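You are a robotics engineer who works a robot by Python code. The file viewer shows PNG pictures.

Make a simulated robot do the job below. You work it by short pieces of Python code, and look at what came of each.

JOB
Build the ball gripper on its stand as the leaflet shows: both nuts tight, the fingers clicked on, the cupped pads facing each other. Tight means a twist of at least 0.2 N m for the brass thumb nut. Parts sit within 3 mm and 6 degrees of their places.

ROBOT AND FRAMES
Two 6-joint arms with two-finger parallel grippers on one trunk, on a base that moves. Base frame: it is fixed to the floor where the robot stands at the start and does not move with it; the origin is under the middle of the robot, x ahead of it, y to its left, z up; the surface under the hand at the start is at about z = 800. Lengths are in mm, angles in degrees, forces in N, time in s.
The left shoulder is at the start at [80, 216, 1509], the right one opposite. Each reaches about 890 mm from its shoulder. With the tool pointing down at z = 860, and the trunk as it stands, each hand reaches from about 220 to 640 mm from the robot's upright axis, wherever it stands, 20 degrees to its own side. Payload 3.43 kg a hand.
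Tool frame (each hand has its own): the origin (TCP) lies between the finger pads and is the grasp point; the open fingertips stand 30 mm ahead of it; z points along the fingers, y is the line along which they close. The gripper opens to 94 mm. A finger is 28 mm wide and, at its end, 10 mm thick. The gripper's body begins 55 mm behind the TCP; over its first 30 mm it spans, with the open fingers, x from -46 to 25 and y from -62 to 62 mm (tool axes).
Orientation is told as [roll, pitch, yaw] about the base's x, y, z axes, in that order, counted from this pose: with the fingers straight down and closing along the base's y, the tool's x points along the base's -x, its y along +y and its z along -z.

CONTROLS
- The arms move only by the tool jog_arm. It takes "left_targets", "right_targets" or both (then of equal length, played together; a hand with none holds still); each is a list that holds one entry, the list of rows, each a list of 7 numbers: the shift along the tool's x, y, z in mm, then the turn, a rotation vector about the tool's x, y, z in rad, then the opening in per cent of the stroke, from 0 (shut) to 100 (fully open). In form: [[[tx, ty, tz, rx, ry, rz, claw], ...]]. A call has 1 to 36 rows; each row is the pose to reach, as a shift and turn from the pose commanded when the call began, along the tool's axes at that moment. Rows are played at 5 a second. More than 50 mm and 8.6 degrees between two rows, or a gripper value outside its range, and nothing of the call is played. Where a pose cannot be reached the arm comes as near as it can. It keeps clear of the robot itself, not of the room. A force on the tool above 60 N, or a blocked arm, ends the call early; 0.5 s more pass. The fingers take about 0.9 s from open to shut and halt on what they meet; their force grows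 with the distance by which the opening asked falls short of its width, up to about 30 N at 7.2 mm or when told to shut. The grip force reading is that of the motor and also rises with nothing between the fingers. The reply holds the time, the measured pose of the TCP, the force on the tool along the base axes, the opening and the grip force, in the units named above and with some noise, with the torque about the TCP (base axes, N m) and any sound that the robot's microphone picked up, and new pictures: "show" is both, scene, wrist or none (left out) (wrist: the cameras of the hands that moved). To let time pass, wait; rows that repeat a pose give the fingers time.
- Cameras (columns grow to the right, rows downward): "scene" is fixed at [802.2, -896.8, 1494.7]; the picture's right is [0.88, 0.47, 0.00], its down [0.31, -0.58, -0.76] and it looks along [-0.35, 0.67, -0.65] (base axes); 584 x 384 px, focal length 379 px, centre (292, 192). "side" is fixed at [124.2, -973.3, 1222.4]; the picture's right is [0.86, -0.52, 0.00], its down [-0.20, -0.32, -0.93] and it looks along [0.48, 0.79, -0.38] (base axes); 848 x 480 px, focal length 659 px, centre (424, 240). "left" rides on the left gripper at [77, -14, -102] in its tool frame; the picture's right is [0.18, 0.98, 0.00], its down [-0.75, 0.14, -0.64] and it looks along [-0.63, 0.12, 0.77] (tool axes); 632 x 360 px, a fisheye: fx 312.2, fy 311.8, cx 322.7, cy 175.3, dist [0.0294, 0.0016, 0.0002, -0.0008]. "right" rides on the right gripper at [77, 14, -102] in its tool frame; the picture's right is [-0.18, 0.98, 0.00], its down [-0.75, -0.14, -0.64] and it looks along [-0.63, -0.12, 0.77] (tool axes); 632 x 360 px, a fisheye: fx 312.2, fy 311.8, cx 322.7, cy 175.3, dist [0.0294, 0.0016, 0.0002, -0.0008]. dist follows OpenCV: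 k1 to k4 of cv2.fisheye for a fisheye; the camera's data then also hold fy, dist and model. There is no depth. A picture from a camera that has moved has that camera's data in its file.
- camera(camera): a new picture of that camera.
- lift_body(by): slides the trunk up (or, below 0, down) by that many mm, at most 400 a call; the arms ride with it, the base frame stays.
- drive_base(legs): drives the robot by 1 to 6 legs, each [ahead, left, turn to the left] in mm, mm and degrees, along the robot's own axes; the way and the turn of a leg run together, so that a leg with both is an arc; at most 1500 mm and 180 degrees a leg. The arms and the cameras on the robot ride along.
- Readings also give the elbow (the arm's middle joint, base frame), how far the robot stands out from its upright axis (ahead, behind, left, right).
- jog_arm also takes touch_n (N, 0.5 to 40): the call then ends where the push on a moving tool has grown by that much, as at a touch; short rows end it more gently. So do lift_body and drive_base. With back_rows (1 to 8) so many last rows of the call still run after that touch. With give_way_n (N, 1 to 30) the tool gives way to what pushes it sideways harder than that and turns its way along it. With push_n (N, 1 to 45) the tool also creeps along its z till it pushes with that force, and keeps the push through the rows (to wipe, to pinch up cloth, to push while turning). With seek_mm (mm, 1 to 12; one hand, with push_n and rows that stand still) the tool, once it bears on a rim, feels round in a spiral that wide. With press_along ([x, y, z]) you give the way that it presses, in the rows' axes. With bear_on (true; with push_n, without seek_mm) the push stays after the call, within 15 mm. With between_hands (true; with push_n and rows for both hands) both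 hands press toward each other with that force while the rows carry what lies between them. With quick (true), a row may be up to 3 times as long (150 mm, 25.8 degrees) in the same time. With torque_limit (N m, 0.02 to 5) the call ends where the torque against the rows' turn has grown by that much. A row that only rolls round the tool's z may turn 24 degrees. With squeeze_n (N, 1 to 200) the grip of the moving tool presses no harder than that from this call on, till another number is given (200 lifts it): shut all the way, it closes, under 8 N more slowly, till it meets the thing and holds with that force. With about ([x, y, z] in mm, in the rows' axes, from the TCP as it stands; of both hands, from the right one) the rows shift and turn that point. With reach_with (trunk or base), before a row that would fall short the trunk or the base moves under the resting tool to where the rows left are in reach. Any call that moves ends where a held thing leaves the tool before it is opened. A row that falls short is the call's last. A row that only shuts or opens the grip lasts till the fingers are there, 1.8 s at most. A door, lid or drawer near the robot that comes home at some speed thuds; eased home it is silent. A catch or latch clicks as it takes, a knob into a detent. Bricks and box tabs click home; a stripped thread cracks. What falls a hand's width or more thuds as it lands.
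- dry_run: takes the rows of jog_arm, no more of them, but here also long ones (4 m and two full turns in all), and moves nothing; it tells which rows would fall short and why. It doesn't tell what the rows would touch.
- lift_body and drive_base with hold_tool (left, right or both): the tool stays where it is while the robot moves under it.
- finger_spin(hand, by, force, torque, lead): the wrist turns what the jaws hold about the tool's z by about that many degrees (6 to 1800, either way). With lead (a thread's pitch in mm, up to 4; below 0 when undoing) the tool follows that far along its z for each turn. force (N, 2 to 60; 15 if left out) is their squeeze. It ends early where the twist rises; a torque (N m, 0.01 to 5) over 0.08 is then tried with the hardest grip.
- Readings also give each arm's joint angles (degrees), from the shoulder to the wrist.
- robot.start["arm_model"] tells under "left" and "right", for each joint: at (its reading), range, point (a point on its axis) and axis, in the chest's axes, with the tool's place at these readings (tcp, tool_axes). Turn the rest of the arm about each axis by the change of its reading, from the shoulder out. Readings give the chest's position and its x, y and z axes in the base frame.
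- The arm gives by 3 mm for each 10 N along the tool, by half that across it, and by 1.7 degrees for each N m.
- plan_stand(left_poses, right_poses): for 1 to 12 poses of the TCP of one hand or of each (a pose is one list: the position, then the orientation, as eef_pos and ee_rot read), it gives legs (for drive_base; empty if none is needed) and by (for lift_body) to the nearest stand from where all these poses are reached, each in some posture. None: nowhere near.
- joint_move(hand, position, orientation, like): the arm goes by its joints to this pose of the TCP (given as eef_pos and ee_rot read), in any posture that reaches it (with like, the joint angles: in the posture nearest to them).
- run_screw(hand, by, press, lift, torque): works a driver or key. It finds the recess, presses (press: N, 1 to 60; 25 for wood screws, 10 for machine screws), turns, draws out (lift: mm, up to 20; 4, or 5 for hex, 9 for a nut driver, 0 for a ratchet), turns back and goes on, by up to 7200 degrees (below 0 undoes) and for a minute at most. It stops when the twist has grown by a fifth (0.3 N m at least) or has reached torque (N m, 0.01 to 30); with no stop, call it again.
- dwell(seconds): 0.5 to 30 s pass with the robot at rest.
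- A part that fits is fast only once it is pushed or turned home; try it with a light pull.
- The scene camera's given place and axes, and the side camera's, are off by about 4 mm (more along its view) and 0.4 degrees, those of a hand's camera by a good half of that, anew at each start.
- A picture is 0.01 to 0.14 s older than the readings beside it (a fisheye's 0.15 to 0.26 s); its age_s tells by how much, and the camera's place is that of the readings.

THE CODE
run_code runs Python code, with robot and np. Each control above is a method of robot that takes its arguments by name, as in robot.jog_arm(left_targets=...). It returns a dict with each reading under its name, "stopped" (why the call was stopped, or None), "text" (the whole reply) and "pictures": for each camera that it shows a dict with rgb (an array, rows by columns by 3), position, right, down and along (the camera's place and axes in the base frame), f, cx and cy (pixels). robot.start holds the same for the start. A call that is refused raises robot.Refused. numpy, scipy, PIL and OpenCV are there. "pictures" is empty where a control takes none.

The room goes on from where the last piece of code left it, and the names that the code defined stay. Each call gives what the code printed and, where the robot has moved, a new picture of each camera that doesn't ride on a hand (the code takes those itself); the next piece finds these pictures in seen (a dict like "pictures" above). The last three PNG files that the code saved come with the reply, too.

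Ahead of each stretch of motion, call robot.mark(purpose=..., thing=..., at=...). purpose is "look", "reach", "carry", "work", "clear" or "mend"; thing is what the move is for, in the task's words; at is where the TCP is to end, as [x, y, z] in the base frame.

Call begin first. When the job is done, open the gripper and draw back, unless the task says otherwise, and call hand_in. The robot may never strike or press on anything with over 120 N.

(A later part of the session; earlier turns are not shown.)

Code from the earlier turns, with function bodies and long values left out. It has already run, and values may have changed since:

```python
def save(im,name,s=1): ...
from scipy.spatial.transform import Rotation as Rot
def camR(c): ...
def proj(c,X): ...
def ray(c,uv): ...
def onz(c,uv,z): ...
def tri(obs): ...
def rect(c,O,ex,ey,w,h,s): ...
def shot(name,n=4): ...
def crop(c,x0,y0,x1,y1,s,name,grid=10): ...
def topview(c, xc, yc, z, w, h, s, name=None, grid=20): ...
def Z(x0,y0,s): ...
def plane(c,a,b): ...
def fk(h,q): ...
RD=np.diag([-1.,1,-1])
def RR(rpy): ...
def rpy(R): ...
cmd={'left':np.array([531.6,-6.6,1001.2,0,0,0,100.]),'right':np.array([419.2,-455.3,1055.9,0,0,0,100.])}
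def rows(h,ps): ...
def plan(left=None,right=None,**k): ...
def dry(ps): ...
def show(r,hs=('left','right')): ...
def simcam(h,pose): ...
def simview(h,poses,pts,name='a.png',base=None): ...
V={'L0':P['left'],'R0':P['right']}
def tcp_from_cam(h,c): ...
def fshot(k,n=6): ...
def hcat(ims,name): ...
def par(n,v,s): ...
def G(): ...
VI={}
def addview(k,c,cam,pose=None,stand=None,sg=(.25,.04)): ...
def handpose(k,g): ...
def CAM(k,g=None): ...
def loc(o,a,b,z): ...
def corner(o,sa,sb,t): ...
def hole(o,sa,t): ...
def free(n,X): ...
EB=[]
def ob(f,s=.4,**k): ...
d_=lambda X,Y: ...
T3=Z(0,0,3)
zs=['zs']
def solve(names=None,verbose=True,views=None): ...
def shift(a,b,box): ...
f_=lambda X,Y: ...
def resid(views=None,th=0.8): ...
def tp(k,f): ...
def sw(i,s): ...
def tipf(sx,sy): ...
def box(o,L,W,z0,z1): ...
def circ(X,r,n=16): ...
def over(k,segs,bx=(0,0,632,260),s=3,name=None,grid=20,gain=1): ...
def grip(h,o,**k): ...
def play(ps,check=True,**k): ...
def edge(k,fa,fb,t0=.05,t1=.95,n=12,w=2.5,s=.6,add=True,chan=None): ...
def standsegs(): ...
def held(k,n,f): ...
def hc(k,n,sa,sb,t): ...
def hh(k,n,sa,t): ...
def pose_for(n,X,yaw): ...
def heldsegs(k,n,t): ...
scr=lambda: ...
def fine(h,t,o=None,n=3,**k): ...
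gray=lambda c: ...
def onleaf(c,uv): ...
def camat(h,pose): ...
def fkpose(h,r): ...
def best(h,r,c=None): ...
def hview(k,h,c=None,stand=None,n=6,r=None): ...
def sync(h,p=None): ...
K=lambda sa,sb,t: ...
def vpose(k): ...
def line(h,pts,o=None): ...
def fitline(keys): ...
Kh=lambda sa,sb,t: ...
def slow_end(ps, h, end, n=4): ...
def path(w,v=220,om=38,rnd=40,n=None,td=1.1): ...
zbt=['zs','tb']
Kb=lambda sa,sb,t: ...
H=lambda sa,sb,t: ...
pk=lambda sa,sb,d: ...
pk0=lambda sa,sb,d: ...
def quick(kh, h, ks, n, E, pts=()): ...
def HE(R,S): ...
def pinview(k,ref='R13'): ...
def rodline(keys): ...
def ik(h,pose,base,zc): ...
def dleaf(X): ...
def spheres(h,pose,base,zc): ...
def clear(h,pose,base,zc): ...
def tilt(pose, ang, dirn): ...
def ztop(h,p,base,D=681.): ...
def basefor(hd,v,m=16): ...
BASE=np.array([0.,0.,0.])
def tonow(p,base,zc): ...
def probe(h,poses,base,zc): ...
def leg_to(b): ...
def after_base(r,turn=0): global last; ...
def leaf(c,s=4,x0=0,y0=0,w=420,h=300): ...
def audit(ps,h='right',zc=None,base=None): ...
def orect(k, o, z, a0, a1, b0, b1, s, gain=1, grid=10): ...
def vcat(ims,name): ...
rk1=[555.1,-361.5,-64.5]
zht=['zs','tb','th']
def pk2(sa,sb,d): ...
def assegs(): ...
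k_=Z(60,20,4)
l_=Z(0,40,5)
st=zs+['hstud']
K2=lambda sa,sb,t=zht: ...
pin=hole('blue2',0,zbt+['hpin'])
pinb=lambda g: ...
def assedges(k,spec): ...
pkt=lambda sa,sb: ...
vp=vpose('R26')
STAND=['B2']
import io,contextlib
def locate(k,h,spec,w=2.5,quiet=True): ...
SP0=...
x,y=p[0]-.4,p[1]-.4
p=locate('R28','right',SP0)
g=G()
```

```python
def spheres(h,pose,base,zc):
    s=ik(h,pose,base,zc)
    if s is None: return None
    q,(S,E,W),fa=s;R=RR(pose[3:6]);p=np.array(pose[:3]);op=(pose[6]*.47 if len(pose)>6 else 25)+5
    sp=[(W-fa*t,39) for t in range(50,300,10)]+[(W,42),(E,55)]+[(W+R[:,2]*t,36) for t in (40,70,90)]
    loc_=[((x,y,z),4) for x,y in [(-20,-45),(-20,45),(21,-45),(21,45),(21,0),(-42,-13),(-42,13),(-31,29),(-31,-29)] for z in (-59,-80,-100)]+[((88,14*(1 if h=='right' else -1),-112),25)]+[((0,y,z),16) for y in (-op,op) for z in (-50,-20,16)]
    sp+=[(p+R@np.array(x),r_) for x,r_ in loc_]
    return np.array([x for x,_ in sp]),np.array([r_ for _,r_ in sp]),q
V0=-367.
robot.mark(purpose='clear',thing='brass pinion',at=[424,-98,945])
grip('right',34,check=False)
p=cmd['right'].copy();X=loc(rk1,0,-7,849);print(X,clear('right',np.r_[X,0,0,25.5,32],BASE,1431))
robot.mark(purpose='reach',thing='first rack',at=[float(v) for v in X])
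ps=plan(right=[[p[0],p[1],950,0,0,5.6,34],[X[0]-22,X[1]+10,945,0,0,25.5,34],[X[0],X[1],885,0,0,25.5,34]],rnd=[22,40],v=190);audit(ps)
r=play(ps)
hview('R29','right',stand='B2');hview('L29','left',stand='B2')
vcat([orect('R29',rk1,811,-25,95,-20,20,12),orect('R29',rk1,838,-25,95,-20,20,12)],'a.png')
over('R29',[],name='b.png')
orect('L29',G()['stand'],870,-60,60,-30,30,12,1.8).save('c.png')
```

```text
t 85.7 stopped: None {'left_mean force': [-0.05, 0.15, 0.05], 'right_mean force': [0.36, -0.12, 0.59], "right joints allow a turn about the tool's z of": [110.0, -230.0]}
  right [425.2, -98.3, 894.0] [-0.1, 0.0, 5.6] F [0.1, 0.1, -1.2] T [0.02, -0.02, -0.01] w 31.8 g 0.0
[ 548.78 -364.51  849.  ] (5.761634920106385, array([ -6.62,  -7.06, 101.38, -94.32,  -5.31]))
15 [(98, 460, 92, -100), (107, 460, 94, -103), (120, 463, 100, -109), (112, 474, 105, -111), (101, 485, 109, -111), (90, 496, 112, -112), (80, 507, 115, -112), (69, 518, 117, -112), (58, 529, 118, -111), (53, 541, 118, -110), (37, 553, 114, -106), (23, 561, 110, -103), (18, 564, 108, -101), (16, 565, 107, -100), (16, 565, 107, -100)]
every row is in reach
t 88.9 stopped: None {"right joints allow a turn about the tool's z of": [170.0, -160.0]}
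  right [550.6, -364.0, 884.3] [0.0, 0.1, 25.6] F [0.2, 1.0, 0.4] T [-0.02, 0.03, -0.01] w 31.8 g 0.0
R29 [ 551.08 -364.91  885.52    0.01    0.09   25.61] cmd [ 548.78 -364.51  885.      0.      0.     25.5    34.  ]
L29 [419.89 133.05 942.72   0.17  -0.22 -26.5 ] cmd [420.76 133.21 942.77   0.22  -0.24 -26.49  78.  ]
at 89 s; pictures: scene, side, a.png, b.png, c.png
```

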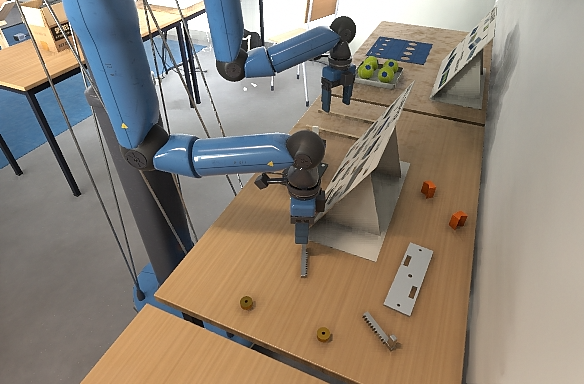

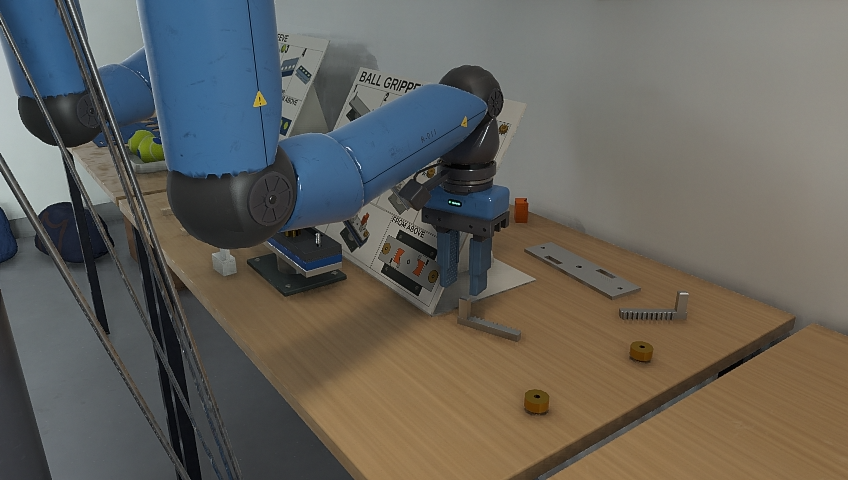

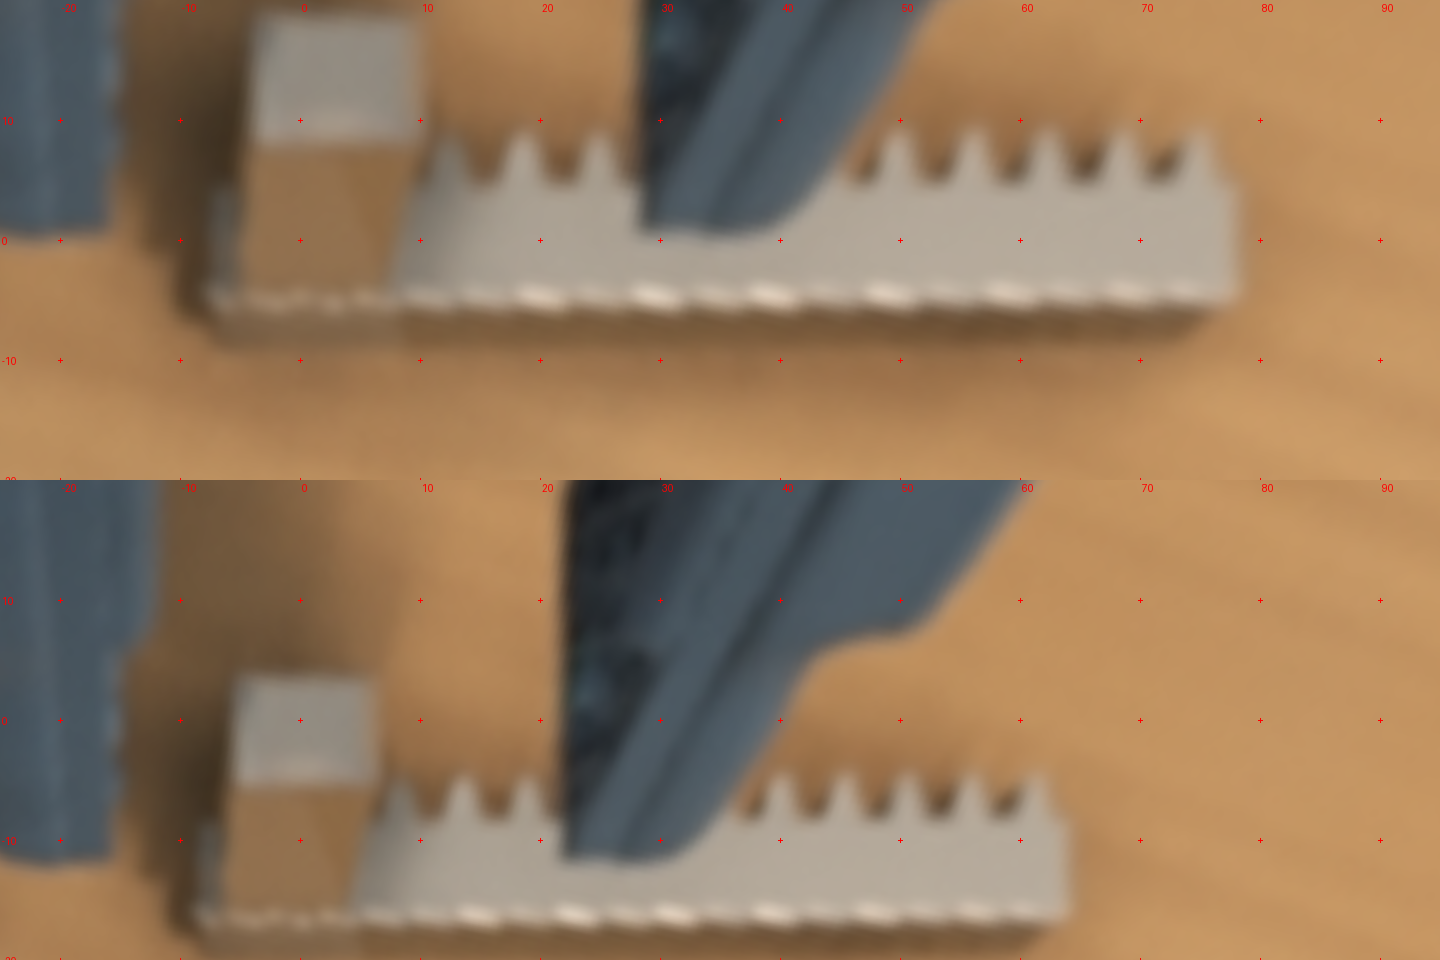

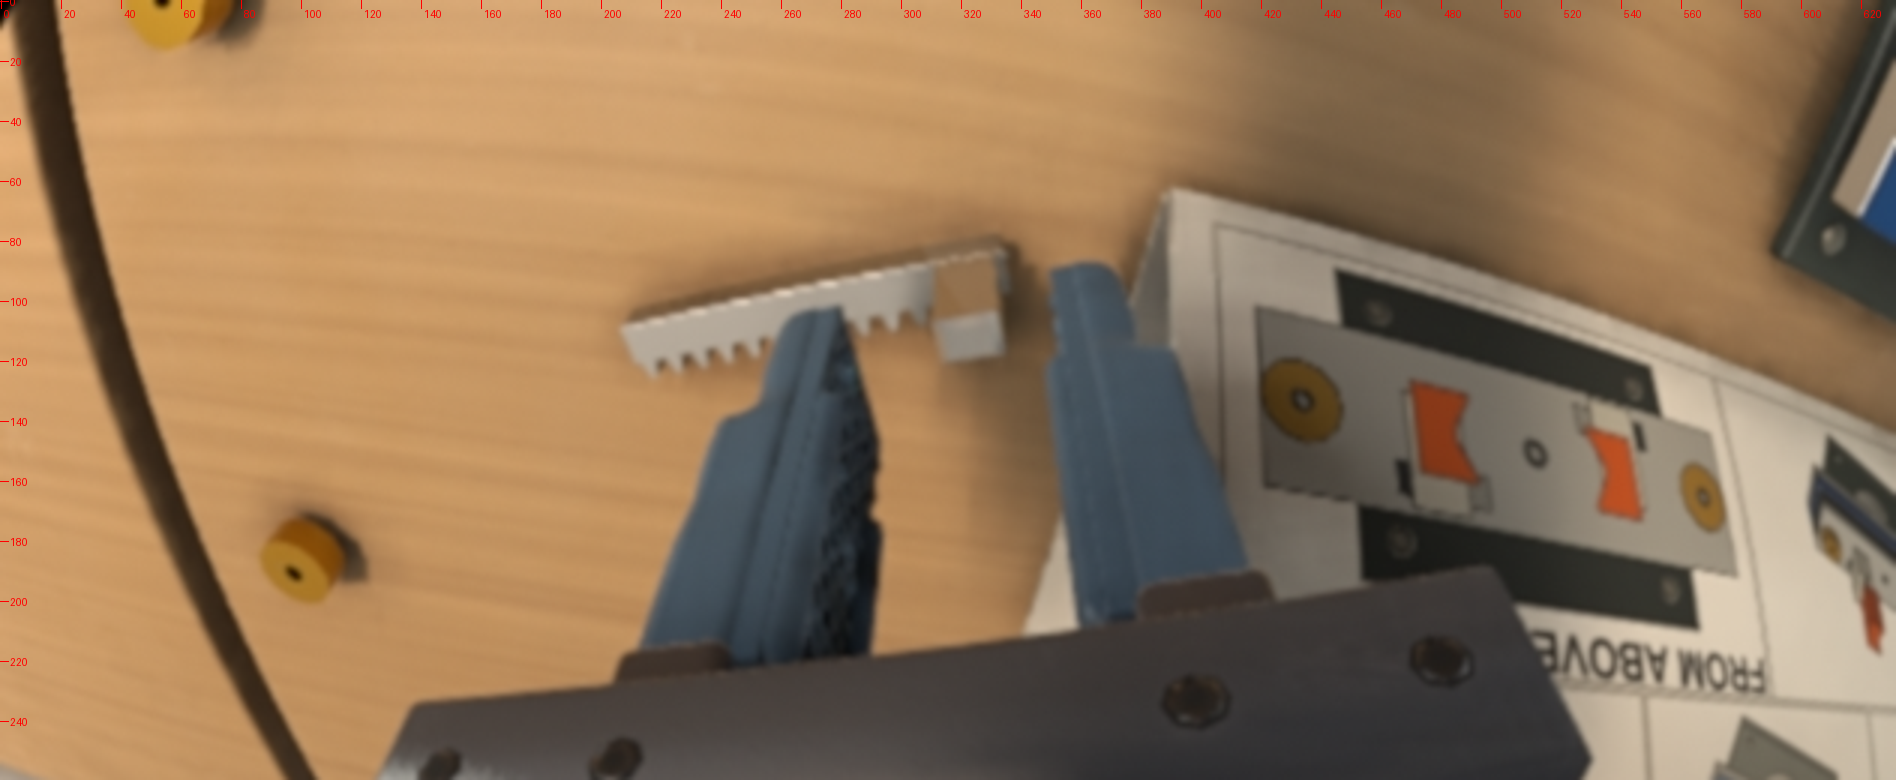

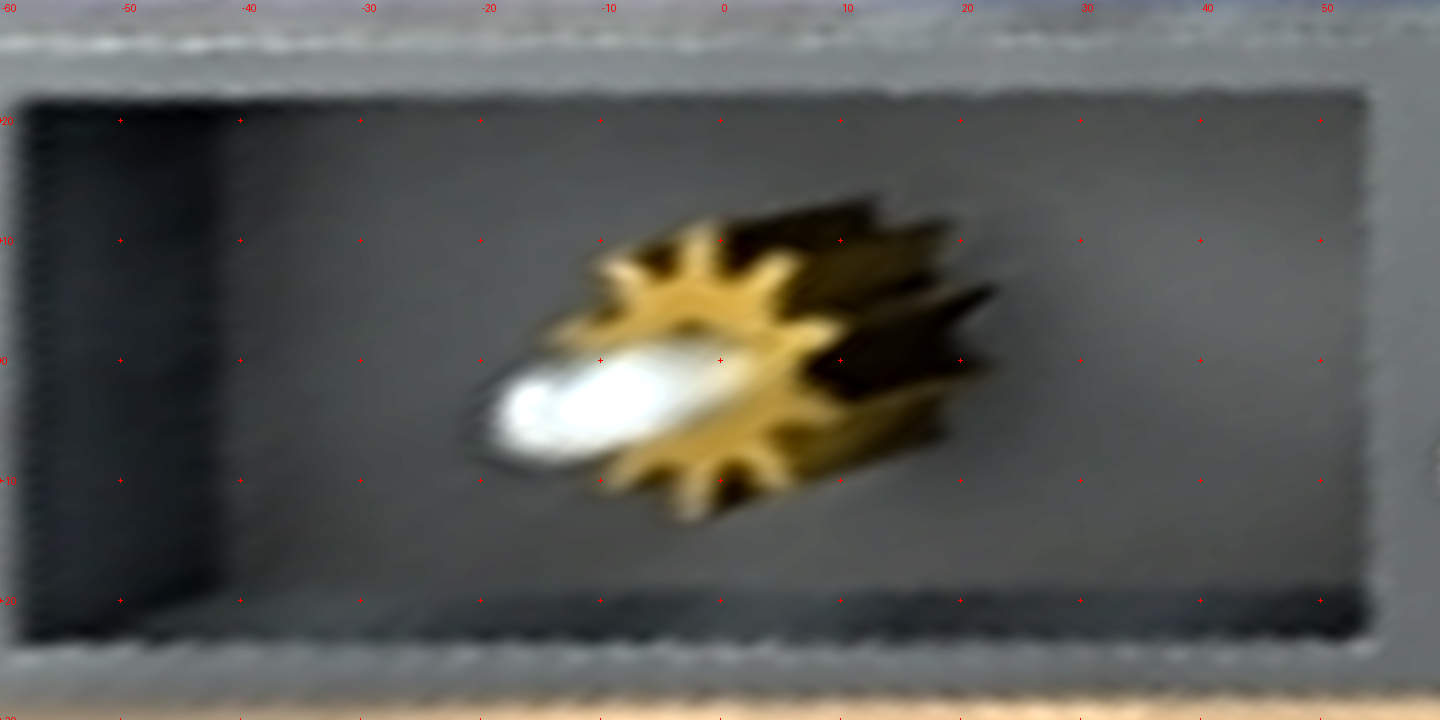

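```python
sync('right',vpose('R29'));X=loc(rk1,0.7,-6,848.5)
r=play(plan(right=[[X[0],X[1],874,0,0,25.8,26],[*X,0,0,25.8,26]],v=45,rnd=8))
p=best('right',r);print(p,X)
r=grip('right',0,check=False)
hview('R30','right',stand='B2')
vcat([orect('R30',rk1,811,-25,95,-20,20,12),orect('R30',rk1,838,-25,95,-20,20,12)],'a.png')
```

```text
t 91.0 stopped: None {"right joints allow a turn about the tool's z of": [170.0, -160.0]}
  right [549.4, -364.7, 848.6] [0.0, 0.1, 25.6] F [0.1, -0.4, -0.8] T [0.02, 0.03, 0.01] w 24.9 g 0.1
[ 548.87 -365.26  849.91   -0.01    0.15   25.58] [ 549.99 -364.71  848.5 ]
t 91.7 stopped: None {'left_mean force': [-0.15, -0.07, 0.32], 'right_mean force': [-0.02, -0.3, 0.02], "right joints allow a turn about the tool's z of": [170.0, -160.0]}
  right [549.5, -364.6, 848.2] [0.0, 0.2, 25.6] F [-0.2, 0.5, 0.2] T [-0.01, -0.01, 0.01] w 11.2 g 29.8
R30 [ 549.22 -365.14  849.8    -0.02    0.14   25.58] cmd [ 549.99 -364.71  848.5     0.      0.     25.8     0.  ]
at 92 s; pictures: scene, side, a.png
```

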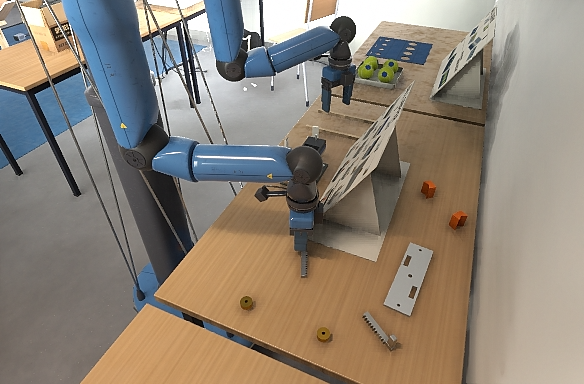

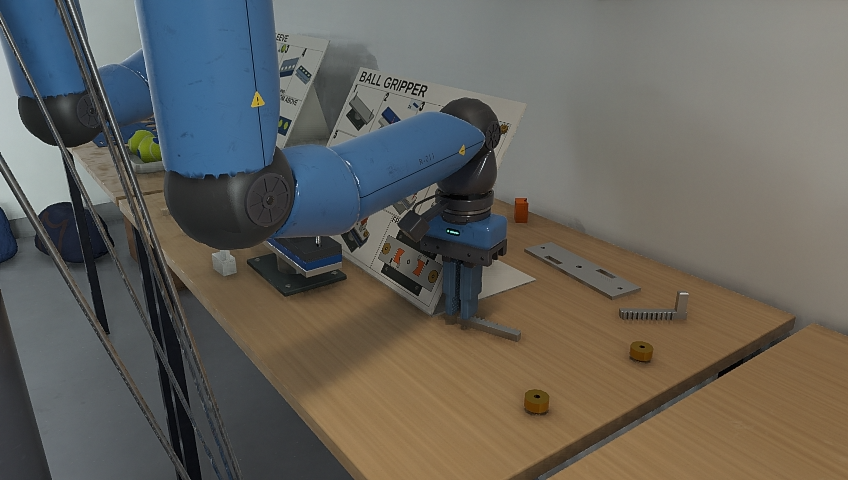

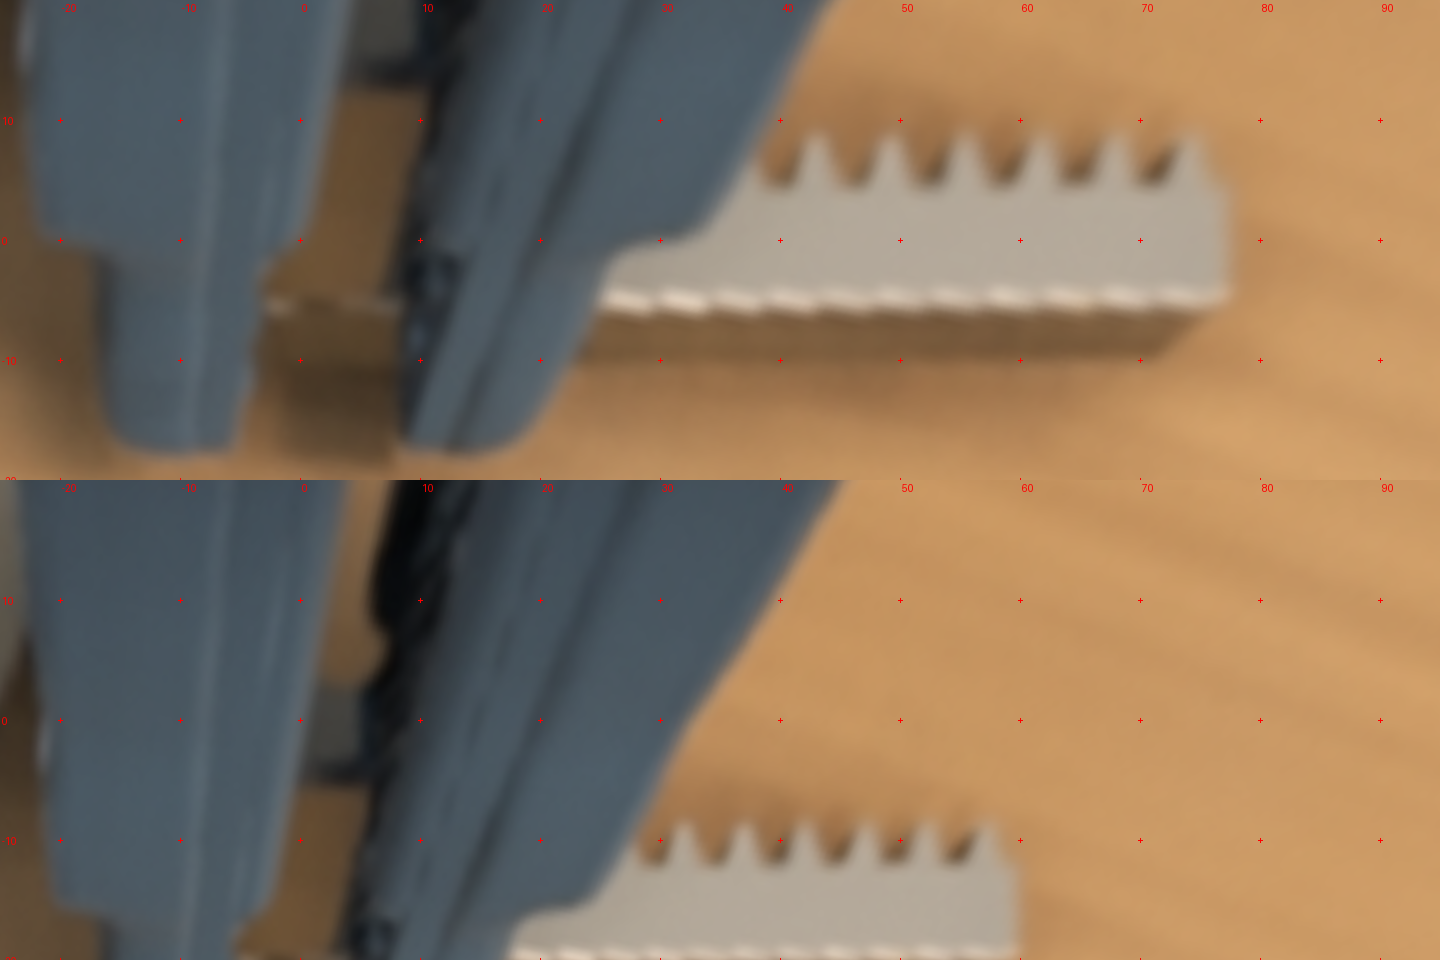

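```python
def inhand(k,X,yaw):
    p,R=handpose(k,G());Rh=R@RD;return np.r_[Rh.T@(np.array(X)-p),Rot.from_matrix(Rh.T@Rot.from_euler('z',yaw,degrees=True).as_matrix()).as_euler('xyz',degrees=True)]
par('rk1H',inhand('R30',loc(rk1,39.9,-.4,801),-64.1),[.3,.3,.3,.1,.1,.3]);print(G()['rk1H'])
g=G();ho=g['hous2'];ZF=pk2(0,0,1)(g)[2]+.5
t1=pose_for('rk1H',loc(ho,.8,17.45,ZF),ho[2]-180);print(t1)
p=sync('right',vpose('R30'))
robot.mark(purpose='carry',thing='first rack',at=[float(v) for v in t1[:3]])
ps=plan(right=[[p[0]-12,p[1]-2,958,0,0,25,0],[*t1[:2],958,*t1[3:],0],[*t1[:2],t1[2]+17,*t1[3:],0]],rnd=[50,25],v=180,td=1.4);audit(ps);r=play(ps)
SP1=[(K2,(-1,-1),(1,-1),.02,.35,8),(K2,(-1,-1),(1,-1),.85,.98,4),(K2,(-1,1),(-1,-1),.05,.45,5),(K2,(1,1),(1,-1),.05,.95,8),(pkt,(-1,1),(1,1),.03,.97,12)]
p=locate('R31','right',SP1,quiet=False)
def racksegs(k,n):
    g=G();f=lambda *x:held(k,n,x)(g);pts=[(-47,-5),(37.8,-5),(37.8,5)]
    for i in range(5,-6,-1):
        a_=3.14+6.283*i;pts+=[(a_+2.2,5),(a_+.5,9.5),(a_-.5,9.5),(a_-2.2,5)]
    pts+=[(-47,5),(-47,-5)];return [(f(*a_,10),f(*b_,10)) for a_,b_ in zip(pts[:-1],pts[1:])]
print(t1-p)
over('R31',assegs()+racksegs('R31','rk1H'),(120,40,400,200),6,name='a.png',gain=1.6)
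orect('R31',G()['hous2'],870.3,-60,60,-30,30,12,1.8).save('c.png')
```

```text
[  7.11 -39.54 -47.74   0.14   0.01 -89.72]
[399.07 -59.83 907.86  -0.02   0.14   4.68]
19 [(12, 565, 101, -94), (19, 563, 105, -97), (32, 559, 110, -103), (46, 554, 116, -109), (57, 544, 120, -113), (65, 533, 120, -114), (75, 522, 119, -114), (85, 511, 117, -114), (95, 499, 115, -114), (105, 488, 113, -113), (115, 476, 109, -113), (125, 465, 106, -112), (135, 454, 101, -111), (142, 444, 97, -110), (140, 439, 93, -107), (134, 439, 91, -105), (132, 439, 91, -104), (131, 439, 90, -104), (131, 439, 90, -104)]
right hand would fall short: row 16 (row 16: the arm would meet the robot's body; short by 7.0 mm and 0.0 degrees; no clear posture reaches the last pose from here; it does with the base 0.0 mm ahead and 100.0 to the left; it does with the tool turned by [-11.0, 10.0, 0.0] degrees about the base axes; with reach_with the robot looks for a place from which the rows are in reach)
Traceback (most recent call last):
  File "code68", line 9, in <module>
    ps=plan(right=[[p[0]-12,p[1]-2,958,0,0,25,0],[*t1[:2],958,*t1[3:],0],[*t1[:2],t1[2]+17,*t1[3:],0]],rnd=[50,25],v=180,td=1.4);audit(ps);r=play(ps)
                                                                                                                                             ~~~~^^^^
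  File "code19", line 11, in play
    if t!='every row is in reach': raise Exception(t)
                                   ^^^^^^^^^^^^^^^^^^
Exception: right hand would fall short: row 16 (row 16: the arm would meet the robot's body; short by 7.0 mm and 0.0 degrees; no clear posture reaches the last pose from here; it does with the base 0.0 mm ahead and 100.0 to the left; it does with the tool turned by [-11.0, 10.0, 0.0] degrees about the base axes; with reach_with the robot looks for a place from which the rows are in reach)
at 92 s; pictures: scene, side
```

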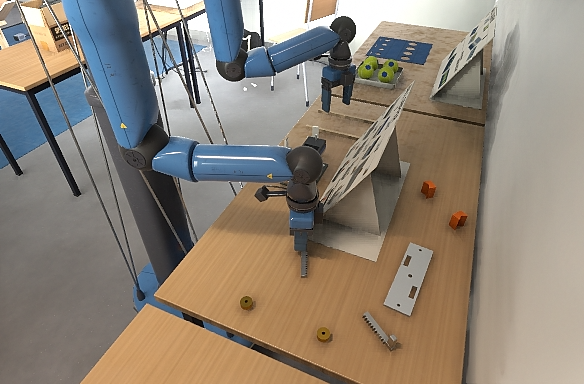

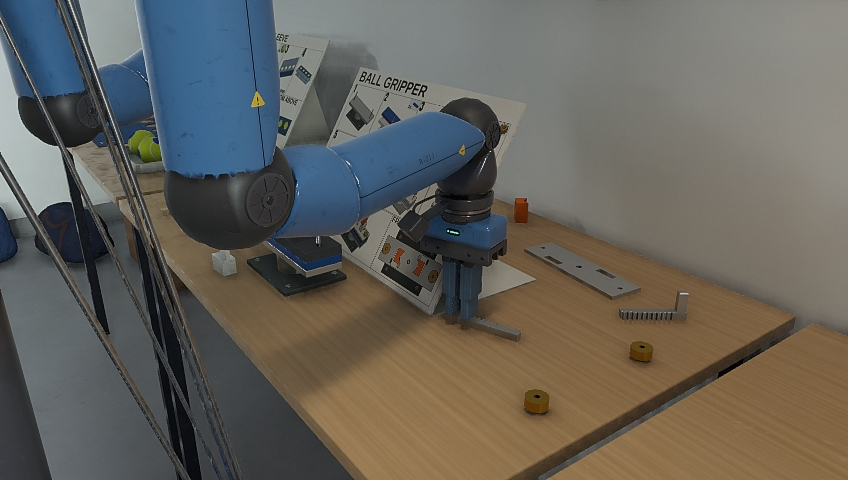

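```python
for hd in (17.5,19.5,22):
    b=np.r_[BASE[:2],hd];print(hd)
    for q in ([399,-60,958,0,0,4.7],[399,-60,908,0,0,4.7],[420,-12,935,0,0,0],[420,-12,908,0,0,90],[518,-549,832,0,0,0],[510,-530,900,0,0,0]): print('  ',q,ik('right',q,b,1431)[0].round(),probe('right',[q],b,1431)[:90])
```

```text
17.5
   [399, -60, 958, 0, 0, 4.7] [ -55.   12.   98. -111.   67.] every row is in reach
   [399, -60, 908, 0, 0, 4.7] [ -55.   11.   91. -102.   67.] every row is in reach
   [420, -12, 935, 0, 0, 0] [ -54.   20.   83. -103.   71.] every row is in reach
   [420, -12, 908, 0, 0, 90] [-54.  20.  79. -99. -19.] every row is in reach
   [518, -549, 832, 0, 0, 0] [ 37. -14. 105. -91. -19.] every row is in reach
   [510, -530, 900, 0, 0, 0] [  33.  -17.  119. -102.  -16.] every row is in reach
19.5
   [399, -60, 958, 0, 0, 4.7] [ -53.   11.  100. -111.   68.] every row is in reach
   [399, -60, 908, 0, 0, 4.7] [ -53.   10.   93. -102.   68.] every row is in reach
   [420, -12, 935, 0, 0, 0] [ -53.   19.   85. -104.   72.] every row is in reach
   [420, -12, 908, 0, 0, 90] [-53.  18.  81. -99. -18.] every row is in reach
   [518, -549, 832, 0, 0, 0] [ 40. -15. 106. -90. -21.] right hand would fall short: row 1 (row 1: the arm would meet the robot's body; short by 1
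   [510, -530, 900, 0, 0, 0] [  37.  -17.  120. -102.  -17.] right hand would fall short: row 1 (row 1: the arm would meet the robot's body; short by 2
22
   [399, -60, 958, 0, 0, 4.7] [ -51.   10.  102. -112.   69.] every row is in reach
   [399, -60, 908, 0, 0, 4.7] [ -51.    9.   94. -103.   69.] every row is in reach
   [420, -12, 935, 0, 0, 0] [ -51.   17.   87. -105.   73.] every row is in reach
   [420, -12, 908, 0, 0, 90] [ -51.   17.   83. -100.  -17.] every row is in reach
   [518, -549, 832, 0, 0, 0] [ 45. -16. 106. -90. -23.] right hand would fall short: row 1 (row 1: the arm would meet the robot's body; short by 5
   [510, -530, 900, 0, 0, 0] [  41.  -18.  120. -102.  -19.] right hand would fall short: row 1 (row 1: the arm would meet the robot's body; short by 5
at 92 s; pictures: scene, side
```

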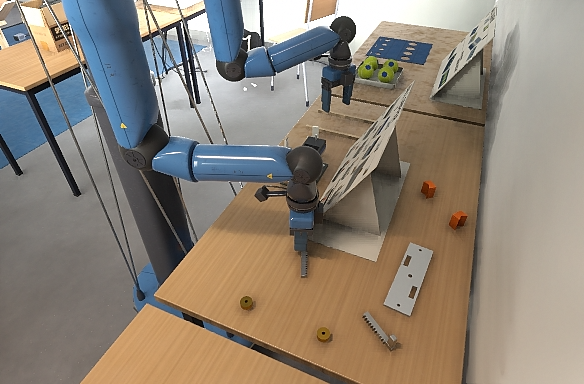

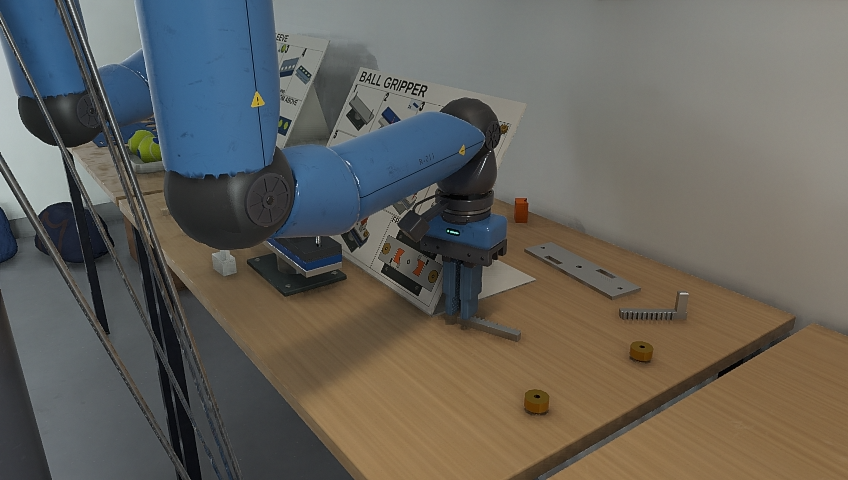

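```python
B2b=np.array([113,-282,18.]);q=tonow(np.r_[t1[:2],958,t1[3:]],B2b,last['chest position'][2]);q[6]=0;print(q)
p=cmd['right']
ps=plan(right=[[p[0]-12,p[1]-2,958,0,0,25,0],q],rnd=[50],v=180);audit(ps);r=play(ps)
r=robot.drive_base(legs=[leg_to(B2b)]);after_base(r,4.4)
par('B2b',G()['B2'],[1.2,1.2,.4,.12]);STAND[0]='B2b'
ps=plan(right=[[*t1[:2],t1[2]+32,*t1[3:],0],[*t1[:2],t1[2]+18,*t1[3:],0]],rnd=8,v=45);audit(ps);r=play(ps)
hview('R31','right',stand='B2b');hview('L31','left',stand='B2b')
def racksegs(k,n):
    g=G();f=lambda *x:held(k,n,x)(g);pts=[(-47,-5),(37.8,-5),(37.8,5)]
    for i in range(5,-6,-1):
        a_=3.14+6.283*i;pts+=[(a_+2.2,5),(a_+.5,9.5),(a_-.5,9.5),(a_-2.2,5)]
    pts+=[(-47,5),(-47,-5)];return [(f(*a_,10),f(*b_,10)) for a_,b_ in zip(pts[:-1],pts[1:])]
over('R31',assegs()+racksegs('R31','rk1H'),(60,40,560,240),4,name='a.png',gain=1.5)
over('L31',assegs()+racksegs('R31','rk1H'),(0,80,300,280),5,name='b.png',gain=1.5)
```

```text
[430.56 -81.68 958.    -0.02   0.14   0.25   0.  ]
16 [(12, 565, 101, -94), (20, 563, 105, -98), (33, 559, 111, -103), (47, 554, 117, -109), (56, 545, 120, -113), (64, 535, 119, -114), (72, 525, 118, -114), (81, 516, 116, -114), (89, 506, 113, -113), (98, 496, 110, -113), (106, 486, 106, -112), (113, 478, 102, -111), (118, 473, 99, -111), (120, 470, 97, -110), (121, 469, 97, -110), (121, 469, 97, -110)]
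every row is in reach
t 95.2 stopped: None {"right joints allow a turn about the tool's z of": [100.0, -230.0]}
  right [430.7, -82.3, 960.4] [-0.1, 0.1, 0.4] F [0.7, -0.1, 0.0] T [0.03, 0.01, -0.04] w 11.2 g 30.4
t 96.7 stopped: None {}
  left [370.4, 154.6, 942.6] [0.2, -0.3, -22.0] F [-0.6, 1.0, 0.2] T [-0.03, 0.0, 0.02] w 73.8 g 0.1
  right [398.4, -60.1, 959.5] [0.0, 0.0, 4.9] F [0.2, -0.1, -1.1] T [0.04, 0.03, -0.01] w 11.2 g 30.3
[ 111.   -281.2    18.02] 88.09051798736832 -289.1963012224 [110.5, -279.4, 18.2] [111.0, -281.2, 1429.7] {'left': array([370.2 , 153.84, 942.06,   0.16,  -0.27, -22.02,  78.  ]), 'right': array([398.97, -60.35, 959.84,  -0.08,  -0.03,   4.94,   0.  ])}
9 [(148, 438, 98, -111), (146, 438, 97, -110), (142, 439, 96, -109), (139, 439, 95, -107), (135, 439, 94, -106), (133, 439, 93, -105), (132, 439, 93, -105), (132, 439, 93, -105), (132, 439, 93, -105)]
every row is in reach
t 98.5 stopped: None {"right joints allow a turn about the tool's z of": [100.0, -230.0]}
  right [400.9, -61.0, 926.7] [0.0, 0.1, 4.9] F [0.3, 0.6, -1.7] T [0.02, 0.0, -0.01] w 11.2 g 30.5
R31 [399.51 -60.6  926.37  -0.12   0.08   4.83] cmd [399.07 -59.83 925.86  -0.02   0.14   4.68   0.  ]
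L31 [370.81 153.66 941.96   0.16  -0.18 -22.05] cmd [370.2  153.84 942.06   0.16  -0.27 -22.02  78.  ]
at 99 s; pictures: scene, side, a.png, b.png
```

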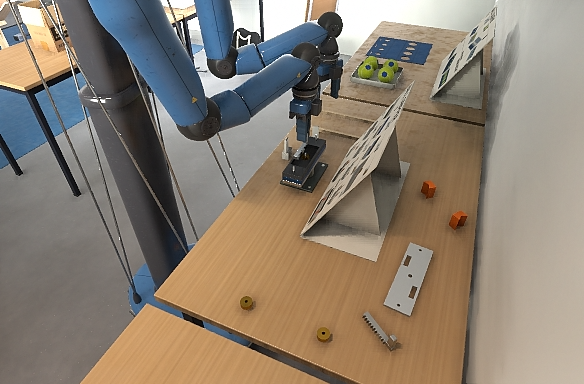

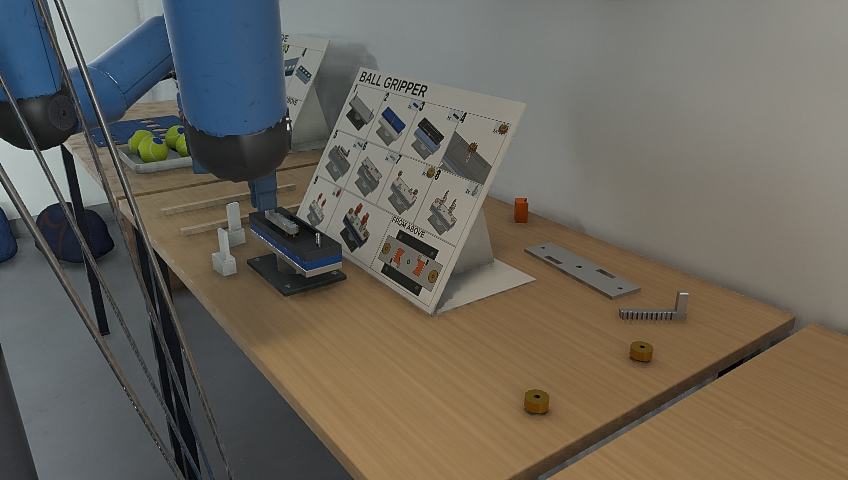

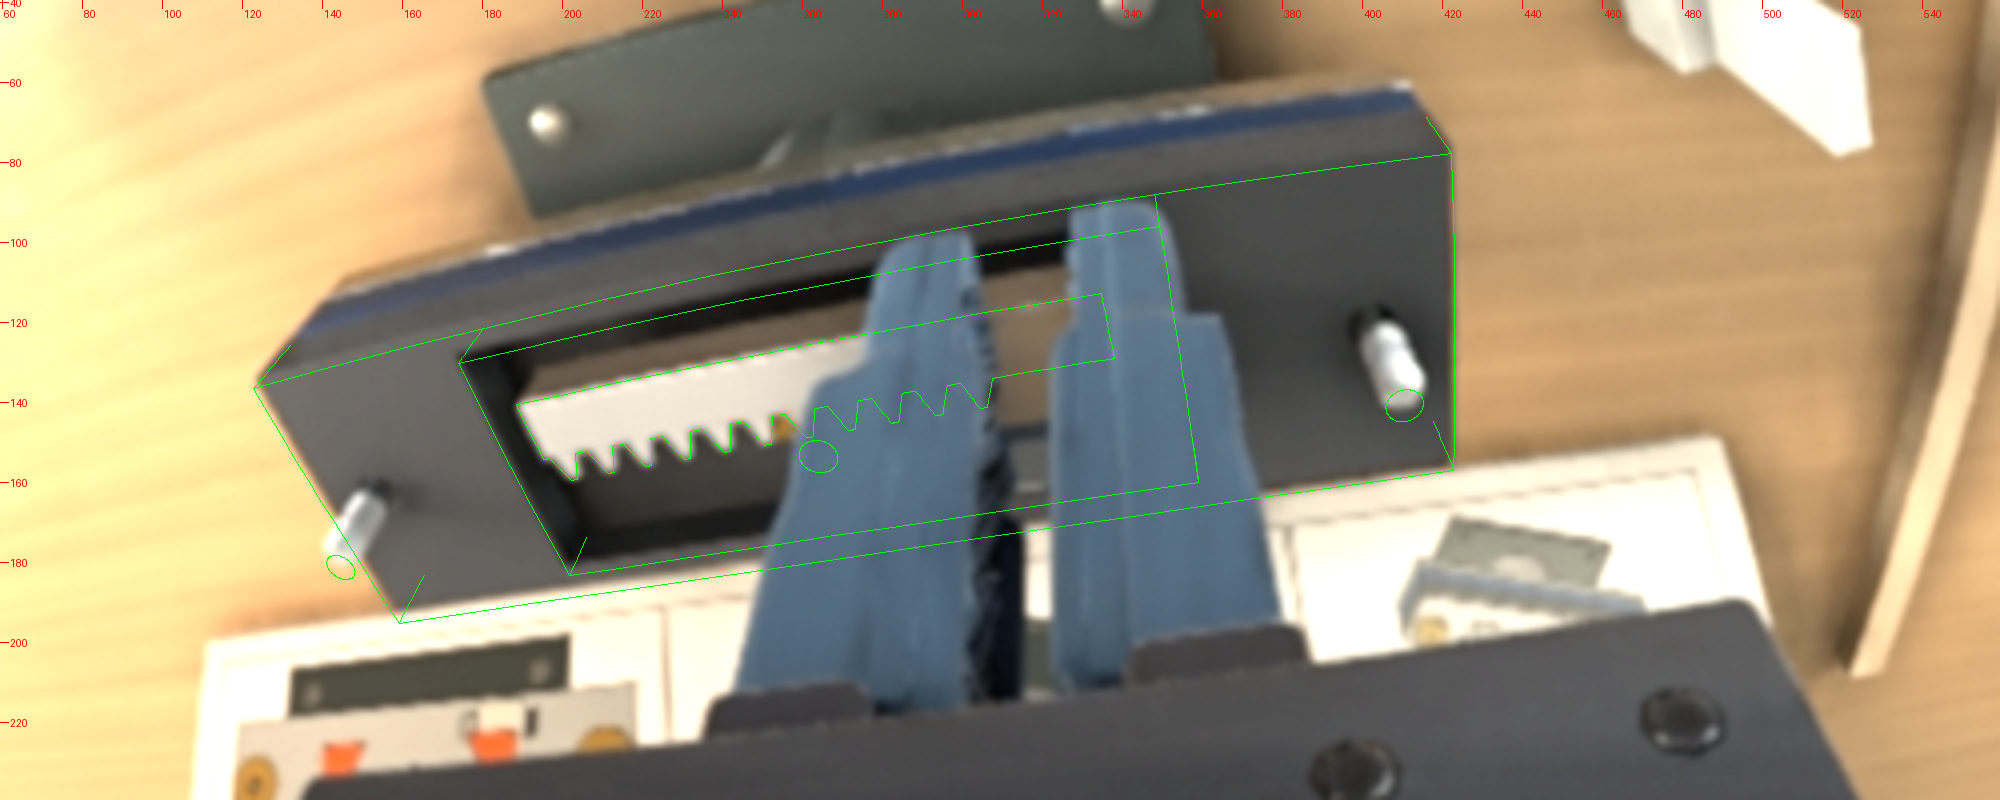

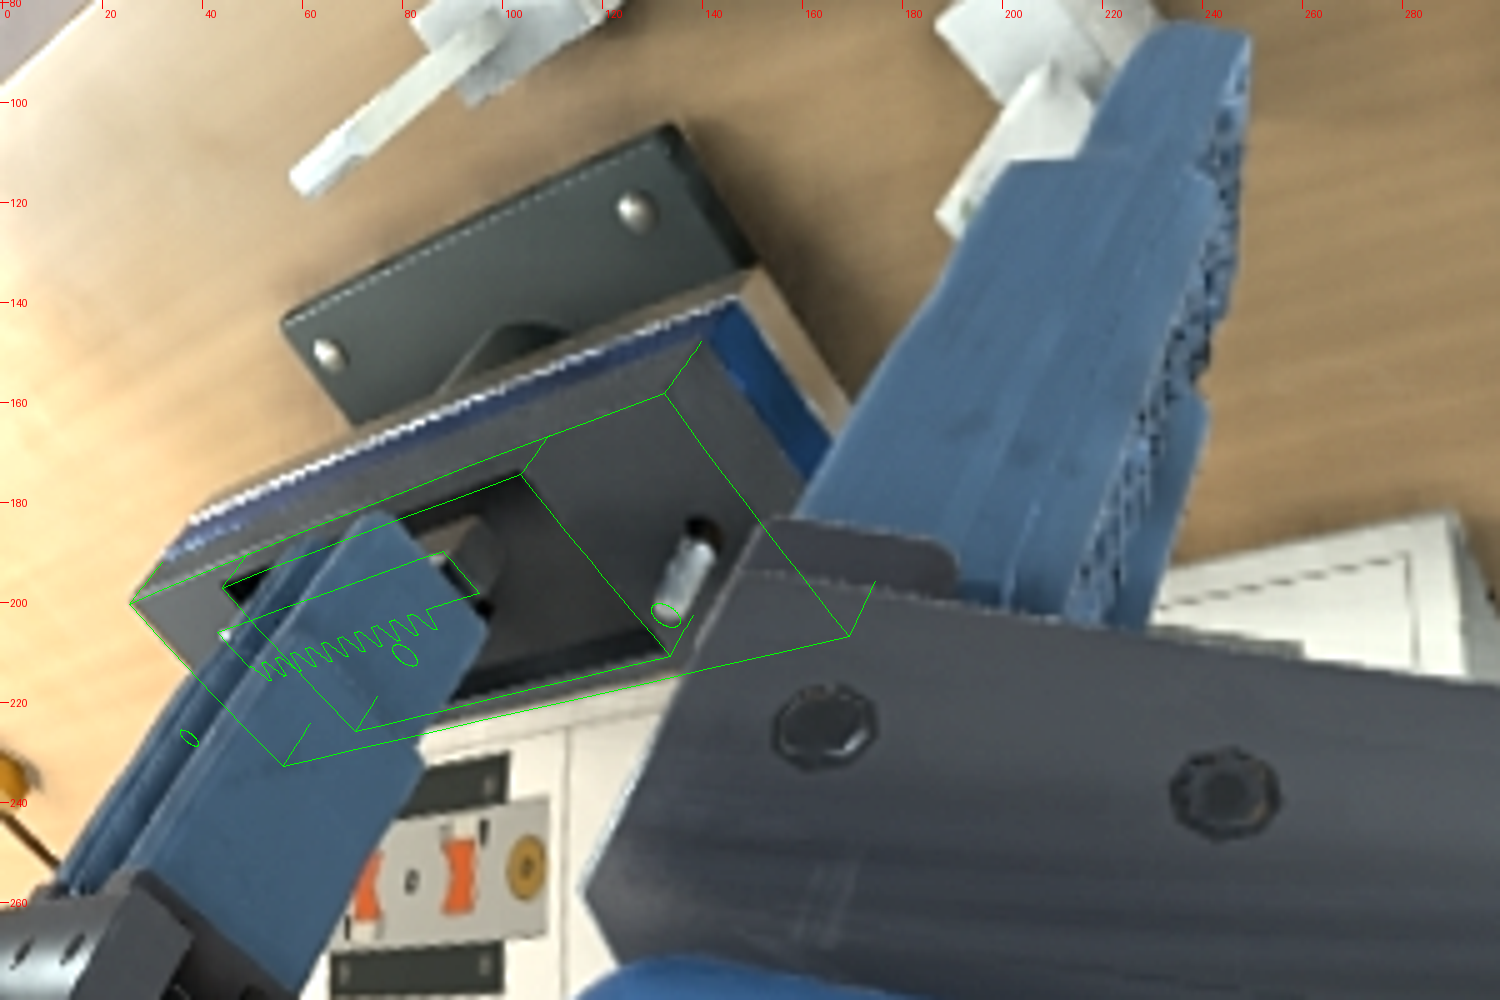

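```python
k_=Z(60,40,4);l_=Z(0,80,5)
ob(hole('stand',-1,st),.6,R31=k_(338,553));ob(hole('stand',1,st),.6,R31=k_(1402,392),L31=l_(668,612))
ob(lambda g:g['scr2'],.6,R31=k_(550,124),L31=l_(330,354));ob(lambda g:g['scr1'],.6,L31=l_(638,212))
ob(pk2(-1,1,0),.5,R31=k_(457,349));ob(pk2(-1,-1,0),.6,R31=k_(566,562));ob(K2(-1,-1),.5,R31=k_(396,613));ob(K2(1,-1),.5,R31=k_(1451,461));ob(pk2(1,1,0),.5,L31=l_(523,471))
solve(['B2b','vR31','vL31'],verbose=['B2b','vR31','vL31'],views=['R31','L31'])
SP1=[(K2,(-1,-1),(1,-1),.02,.35,8),(K2,(-1,-1),(1,-1),.85,.98,4),(K2,(-1,1),(-1,-1),.05,.45,5),(K2,(1,1),(1,-1),.05,.95,8),(pkt,(-1,1),(1,1),.03,.58,12)]
assedges('R31',SP1);assedges('L31',[(pkt,(-1,1),(1,1),.68,.95,5),(pkt,(1,1),(1,-1),.05,.3,4),(K2,(-1,-1),(1,-1),.35,.72,6)])
solve(['B2b','vR31','vL31'],verbose=['B2b','vR31','vL31'],views=['R31','L31']);resid(['R31','L31'])
p=sync('right',vpose('R31'));print(p,t1-p,shift(V['R30'],V['R31'],(200,135,250,160)))
```

```text
B2b [ 0.32 -0.16 -0.41  0.2 ] +- [0.32 0.34 0.28 0.08]
vR31 [ 0.41  0.27  0.43 -0.01 -0.    0.01] +- [0.29 0.31 0.28 0.04 0.04 0.04]
vL31 [-0.31 -0.29  0.06 -0.02  0.   -0.01] +- [0.3  0.32 0.3  0.04 0.04 0.04]
{'L31': 0.57, 'R31': 0.32}
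R31 edge [0.5 0.5 0.6 0.6 0.7 0.7 0.8 0.9] 8
R31 edge: few
R31 edge [0. 0. 0. 0. 0.] 5
R31 edge [-0.3  0.  -0.2 -0.2  0.   0.1 -0.1 -0.2] 8
R31 edge [1.  1.1 0.9 0.7 0.7 0.6 0.7 0.8 0.9 0.7 0.9 0.8] 12
L31 edge [ 0.   0.1  0.1  0.  -0.1] 5
L31 edge [0.6 0.6 0.5] 3
L31 edge [0.4 0.4 0.5 0.5 0.5 1. ] 6
B2b [ 0.09 -0.17 -0.54  0.16] +- [0.29 0.31 0.25 0.08]
vR31 [ 0.3   0.24  0.44 -0.   -0.    0.01] +- [0.28 0.3  0.26 0.04 0.04 0.04]
vL31 [-0.22 -0.25 -0.04 -0.01  0.01 -0.01] +- [0.28 0.31 0.29 0.04 0.04 0.04]
{'L31': 0.44, 'R31': 0.36}
186 R31 [ 433. -182.  889.] [0.3 1. ]
187 R31 [420. -13. 889.] [0.4 0.8]
191 L31 [385. -46. 810.] [-1.  1.]
192 R31 [ 409. -155.  870.] [0.1 1. ]
193 R31 [ 454. -152.  870.] [0.5 1.1]
[399.78 -60.6  926.28  -0.13   0.08   5.01] [ -0.72   0.77 -18.42   0.11   0.07  -0.33] [0.73 0.99]
at 99 s; pictures: none, as the robot has not moved
```

```python
def approach(h,t,z,n=4):
    p=cmd[h][:6].copy();e=np.array(t[:6],float);e[2]=z
    f=[.5,.85,.98,1.] if n==4 else np.linspace(0,1,n+1)[1:]
    return play(line(h,[p+(e-p)*a_ for a_ in f]))
r=approach('right',t1,920.2)
SP1=[(K2,(-1,-1),(1,-1),.02,.35,8),(K2,(-1,-1),(1,-1),.88,.98,4),(K2,(-1,1),(-1,-1),.05,.45,5),(K2,(1,1),(1,-1),.05,.95,8),(pkt,(-1,1),(1,1),.02,.12,4)]
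p=locate('R32','right',SP1,quiet=False);print(t1-p)
over('R32',assegs()+racksegs('R32','rk1H'),(110,60,440,220),6,name='a.png',gain=1.5)
```

```text
t 99.4 stopped: None {"right joints allow a turn about the tool's z of": [100.0, -230.0]}
  right [399.3, -58.4, 919.4] [-0.1, 0.1, 4.4] F [0.2, -0.3, -1.4] T [0.07, 0.02, -0.01] w 11.2 g 29.8
R32 [398.92 -58.88 919.75  -0.08   0.13   4.36] cmd [399.07 -59.83 920.2   -0.02   0.14   4.68   0.  ]
R32 edge [-0.8 -0.9 -0.9 -0.9 -0.9 -1.1 -1.  -0.9] 8
R32 edge [-0.5 -0.7 -0.3  0. ] 4
R32 edge [-0.5 -0.5 -0.5 -0.5 -0.5] 5
R32 edge [ 0.1  0.  -0.1 -0.1  0.2  0.2  0.1 -0.1] 8
R32 edge [-0.3 -0.2  0.1 -0.3] 4
vR32 [ 0.82 -0.47  1.23 -0.04 -0.03  0.02] +- [0.17 0.13 0.19 0.04 0.04 0.04]
{'R32': 0.33}
  located [399.7  -59.6  920.45  -0.12   0.11   4.54]
[ -0.63  -0.24 -12.59   0.11   0.03   0.14]
at 99 s; pictures: scene, side, a.png
```

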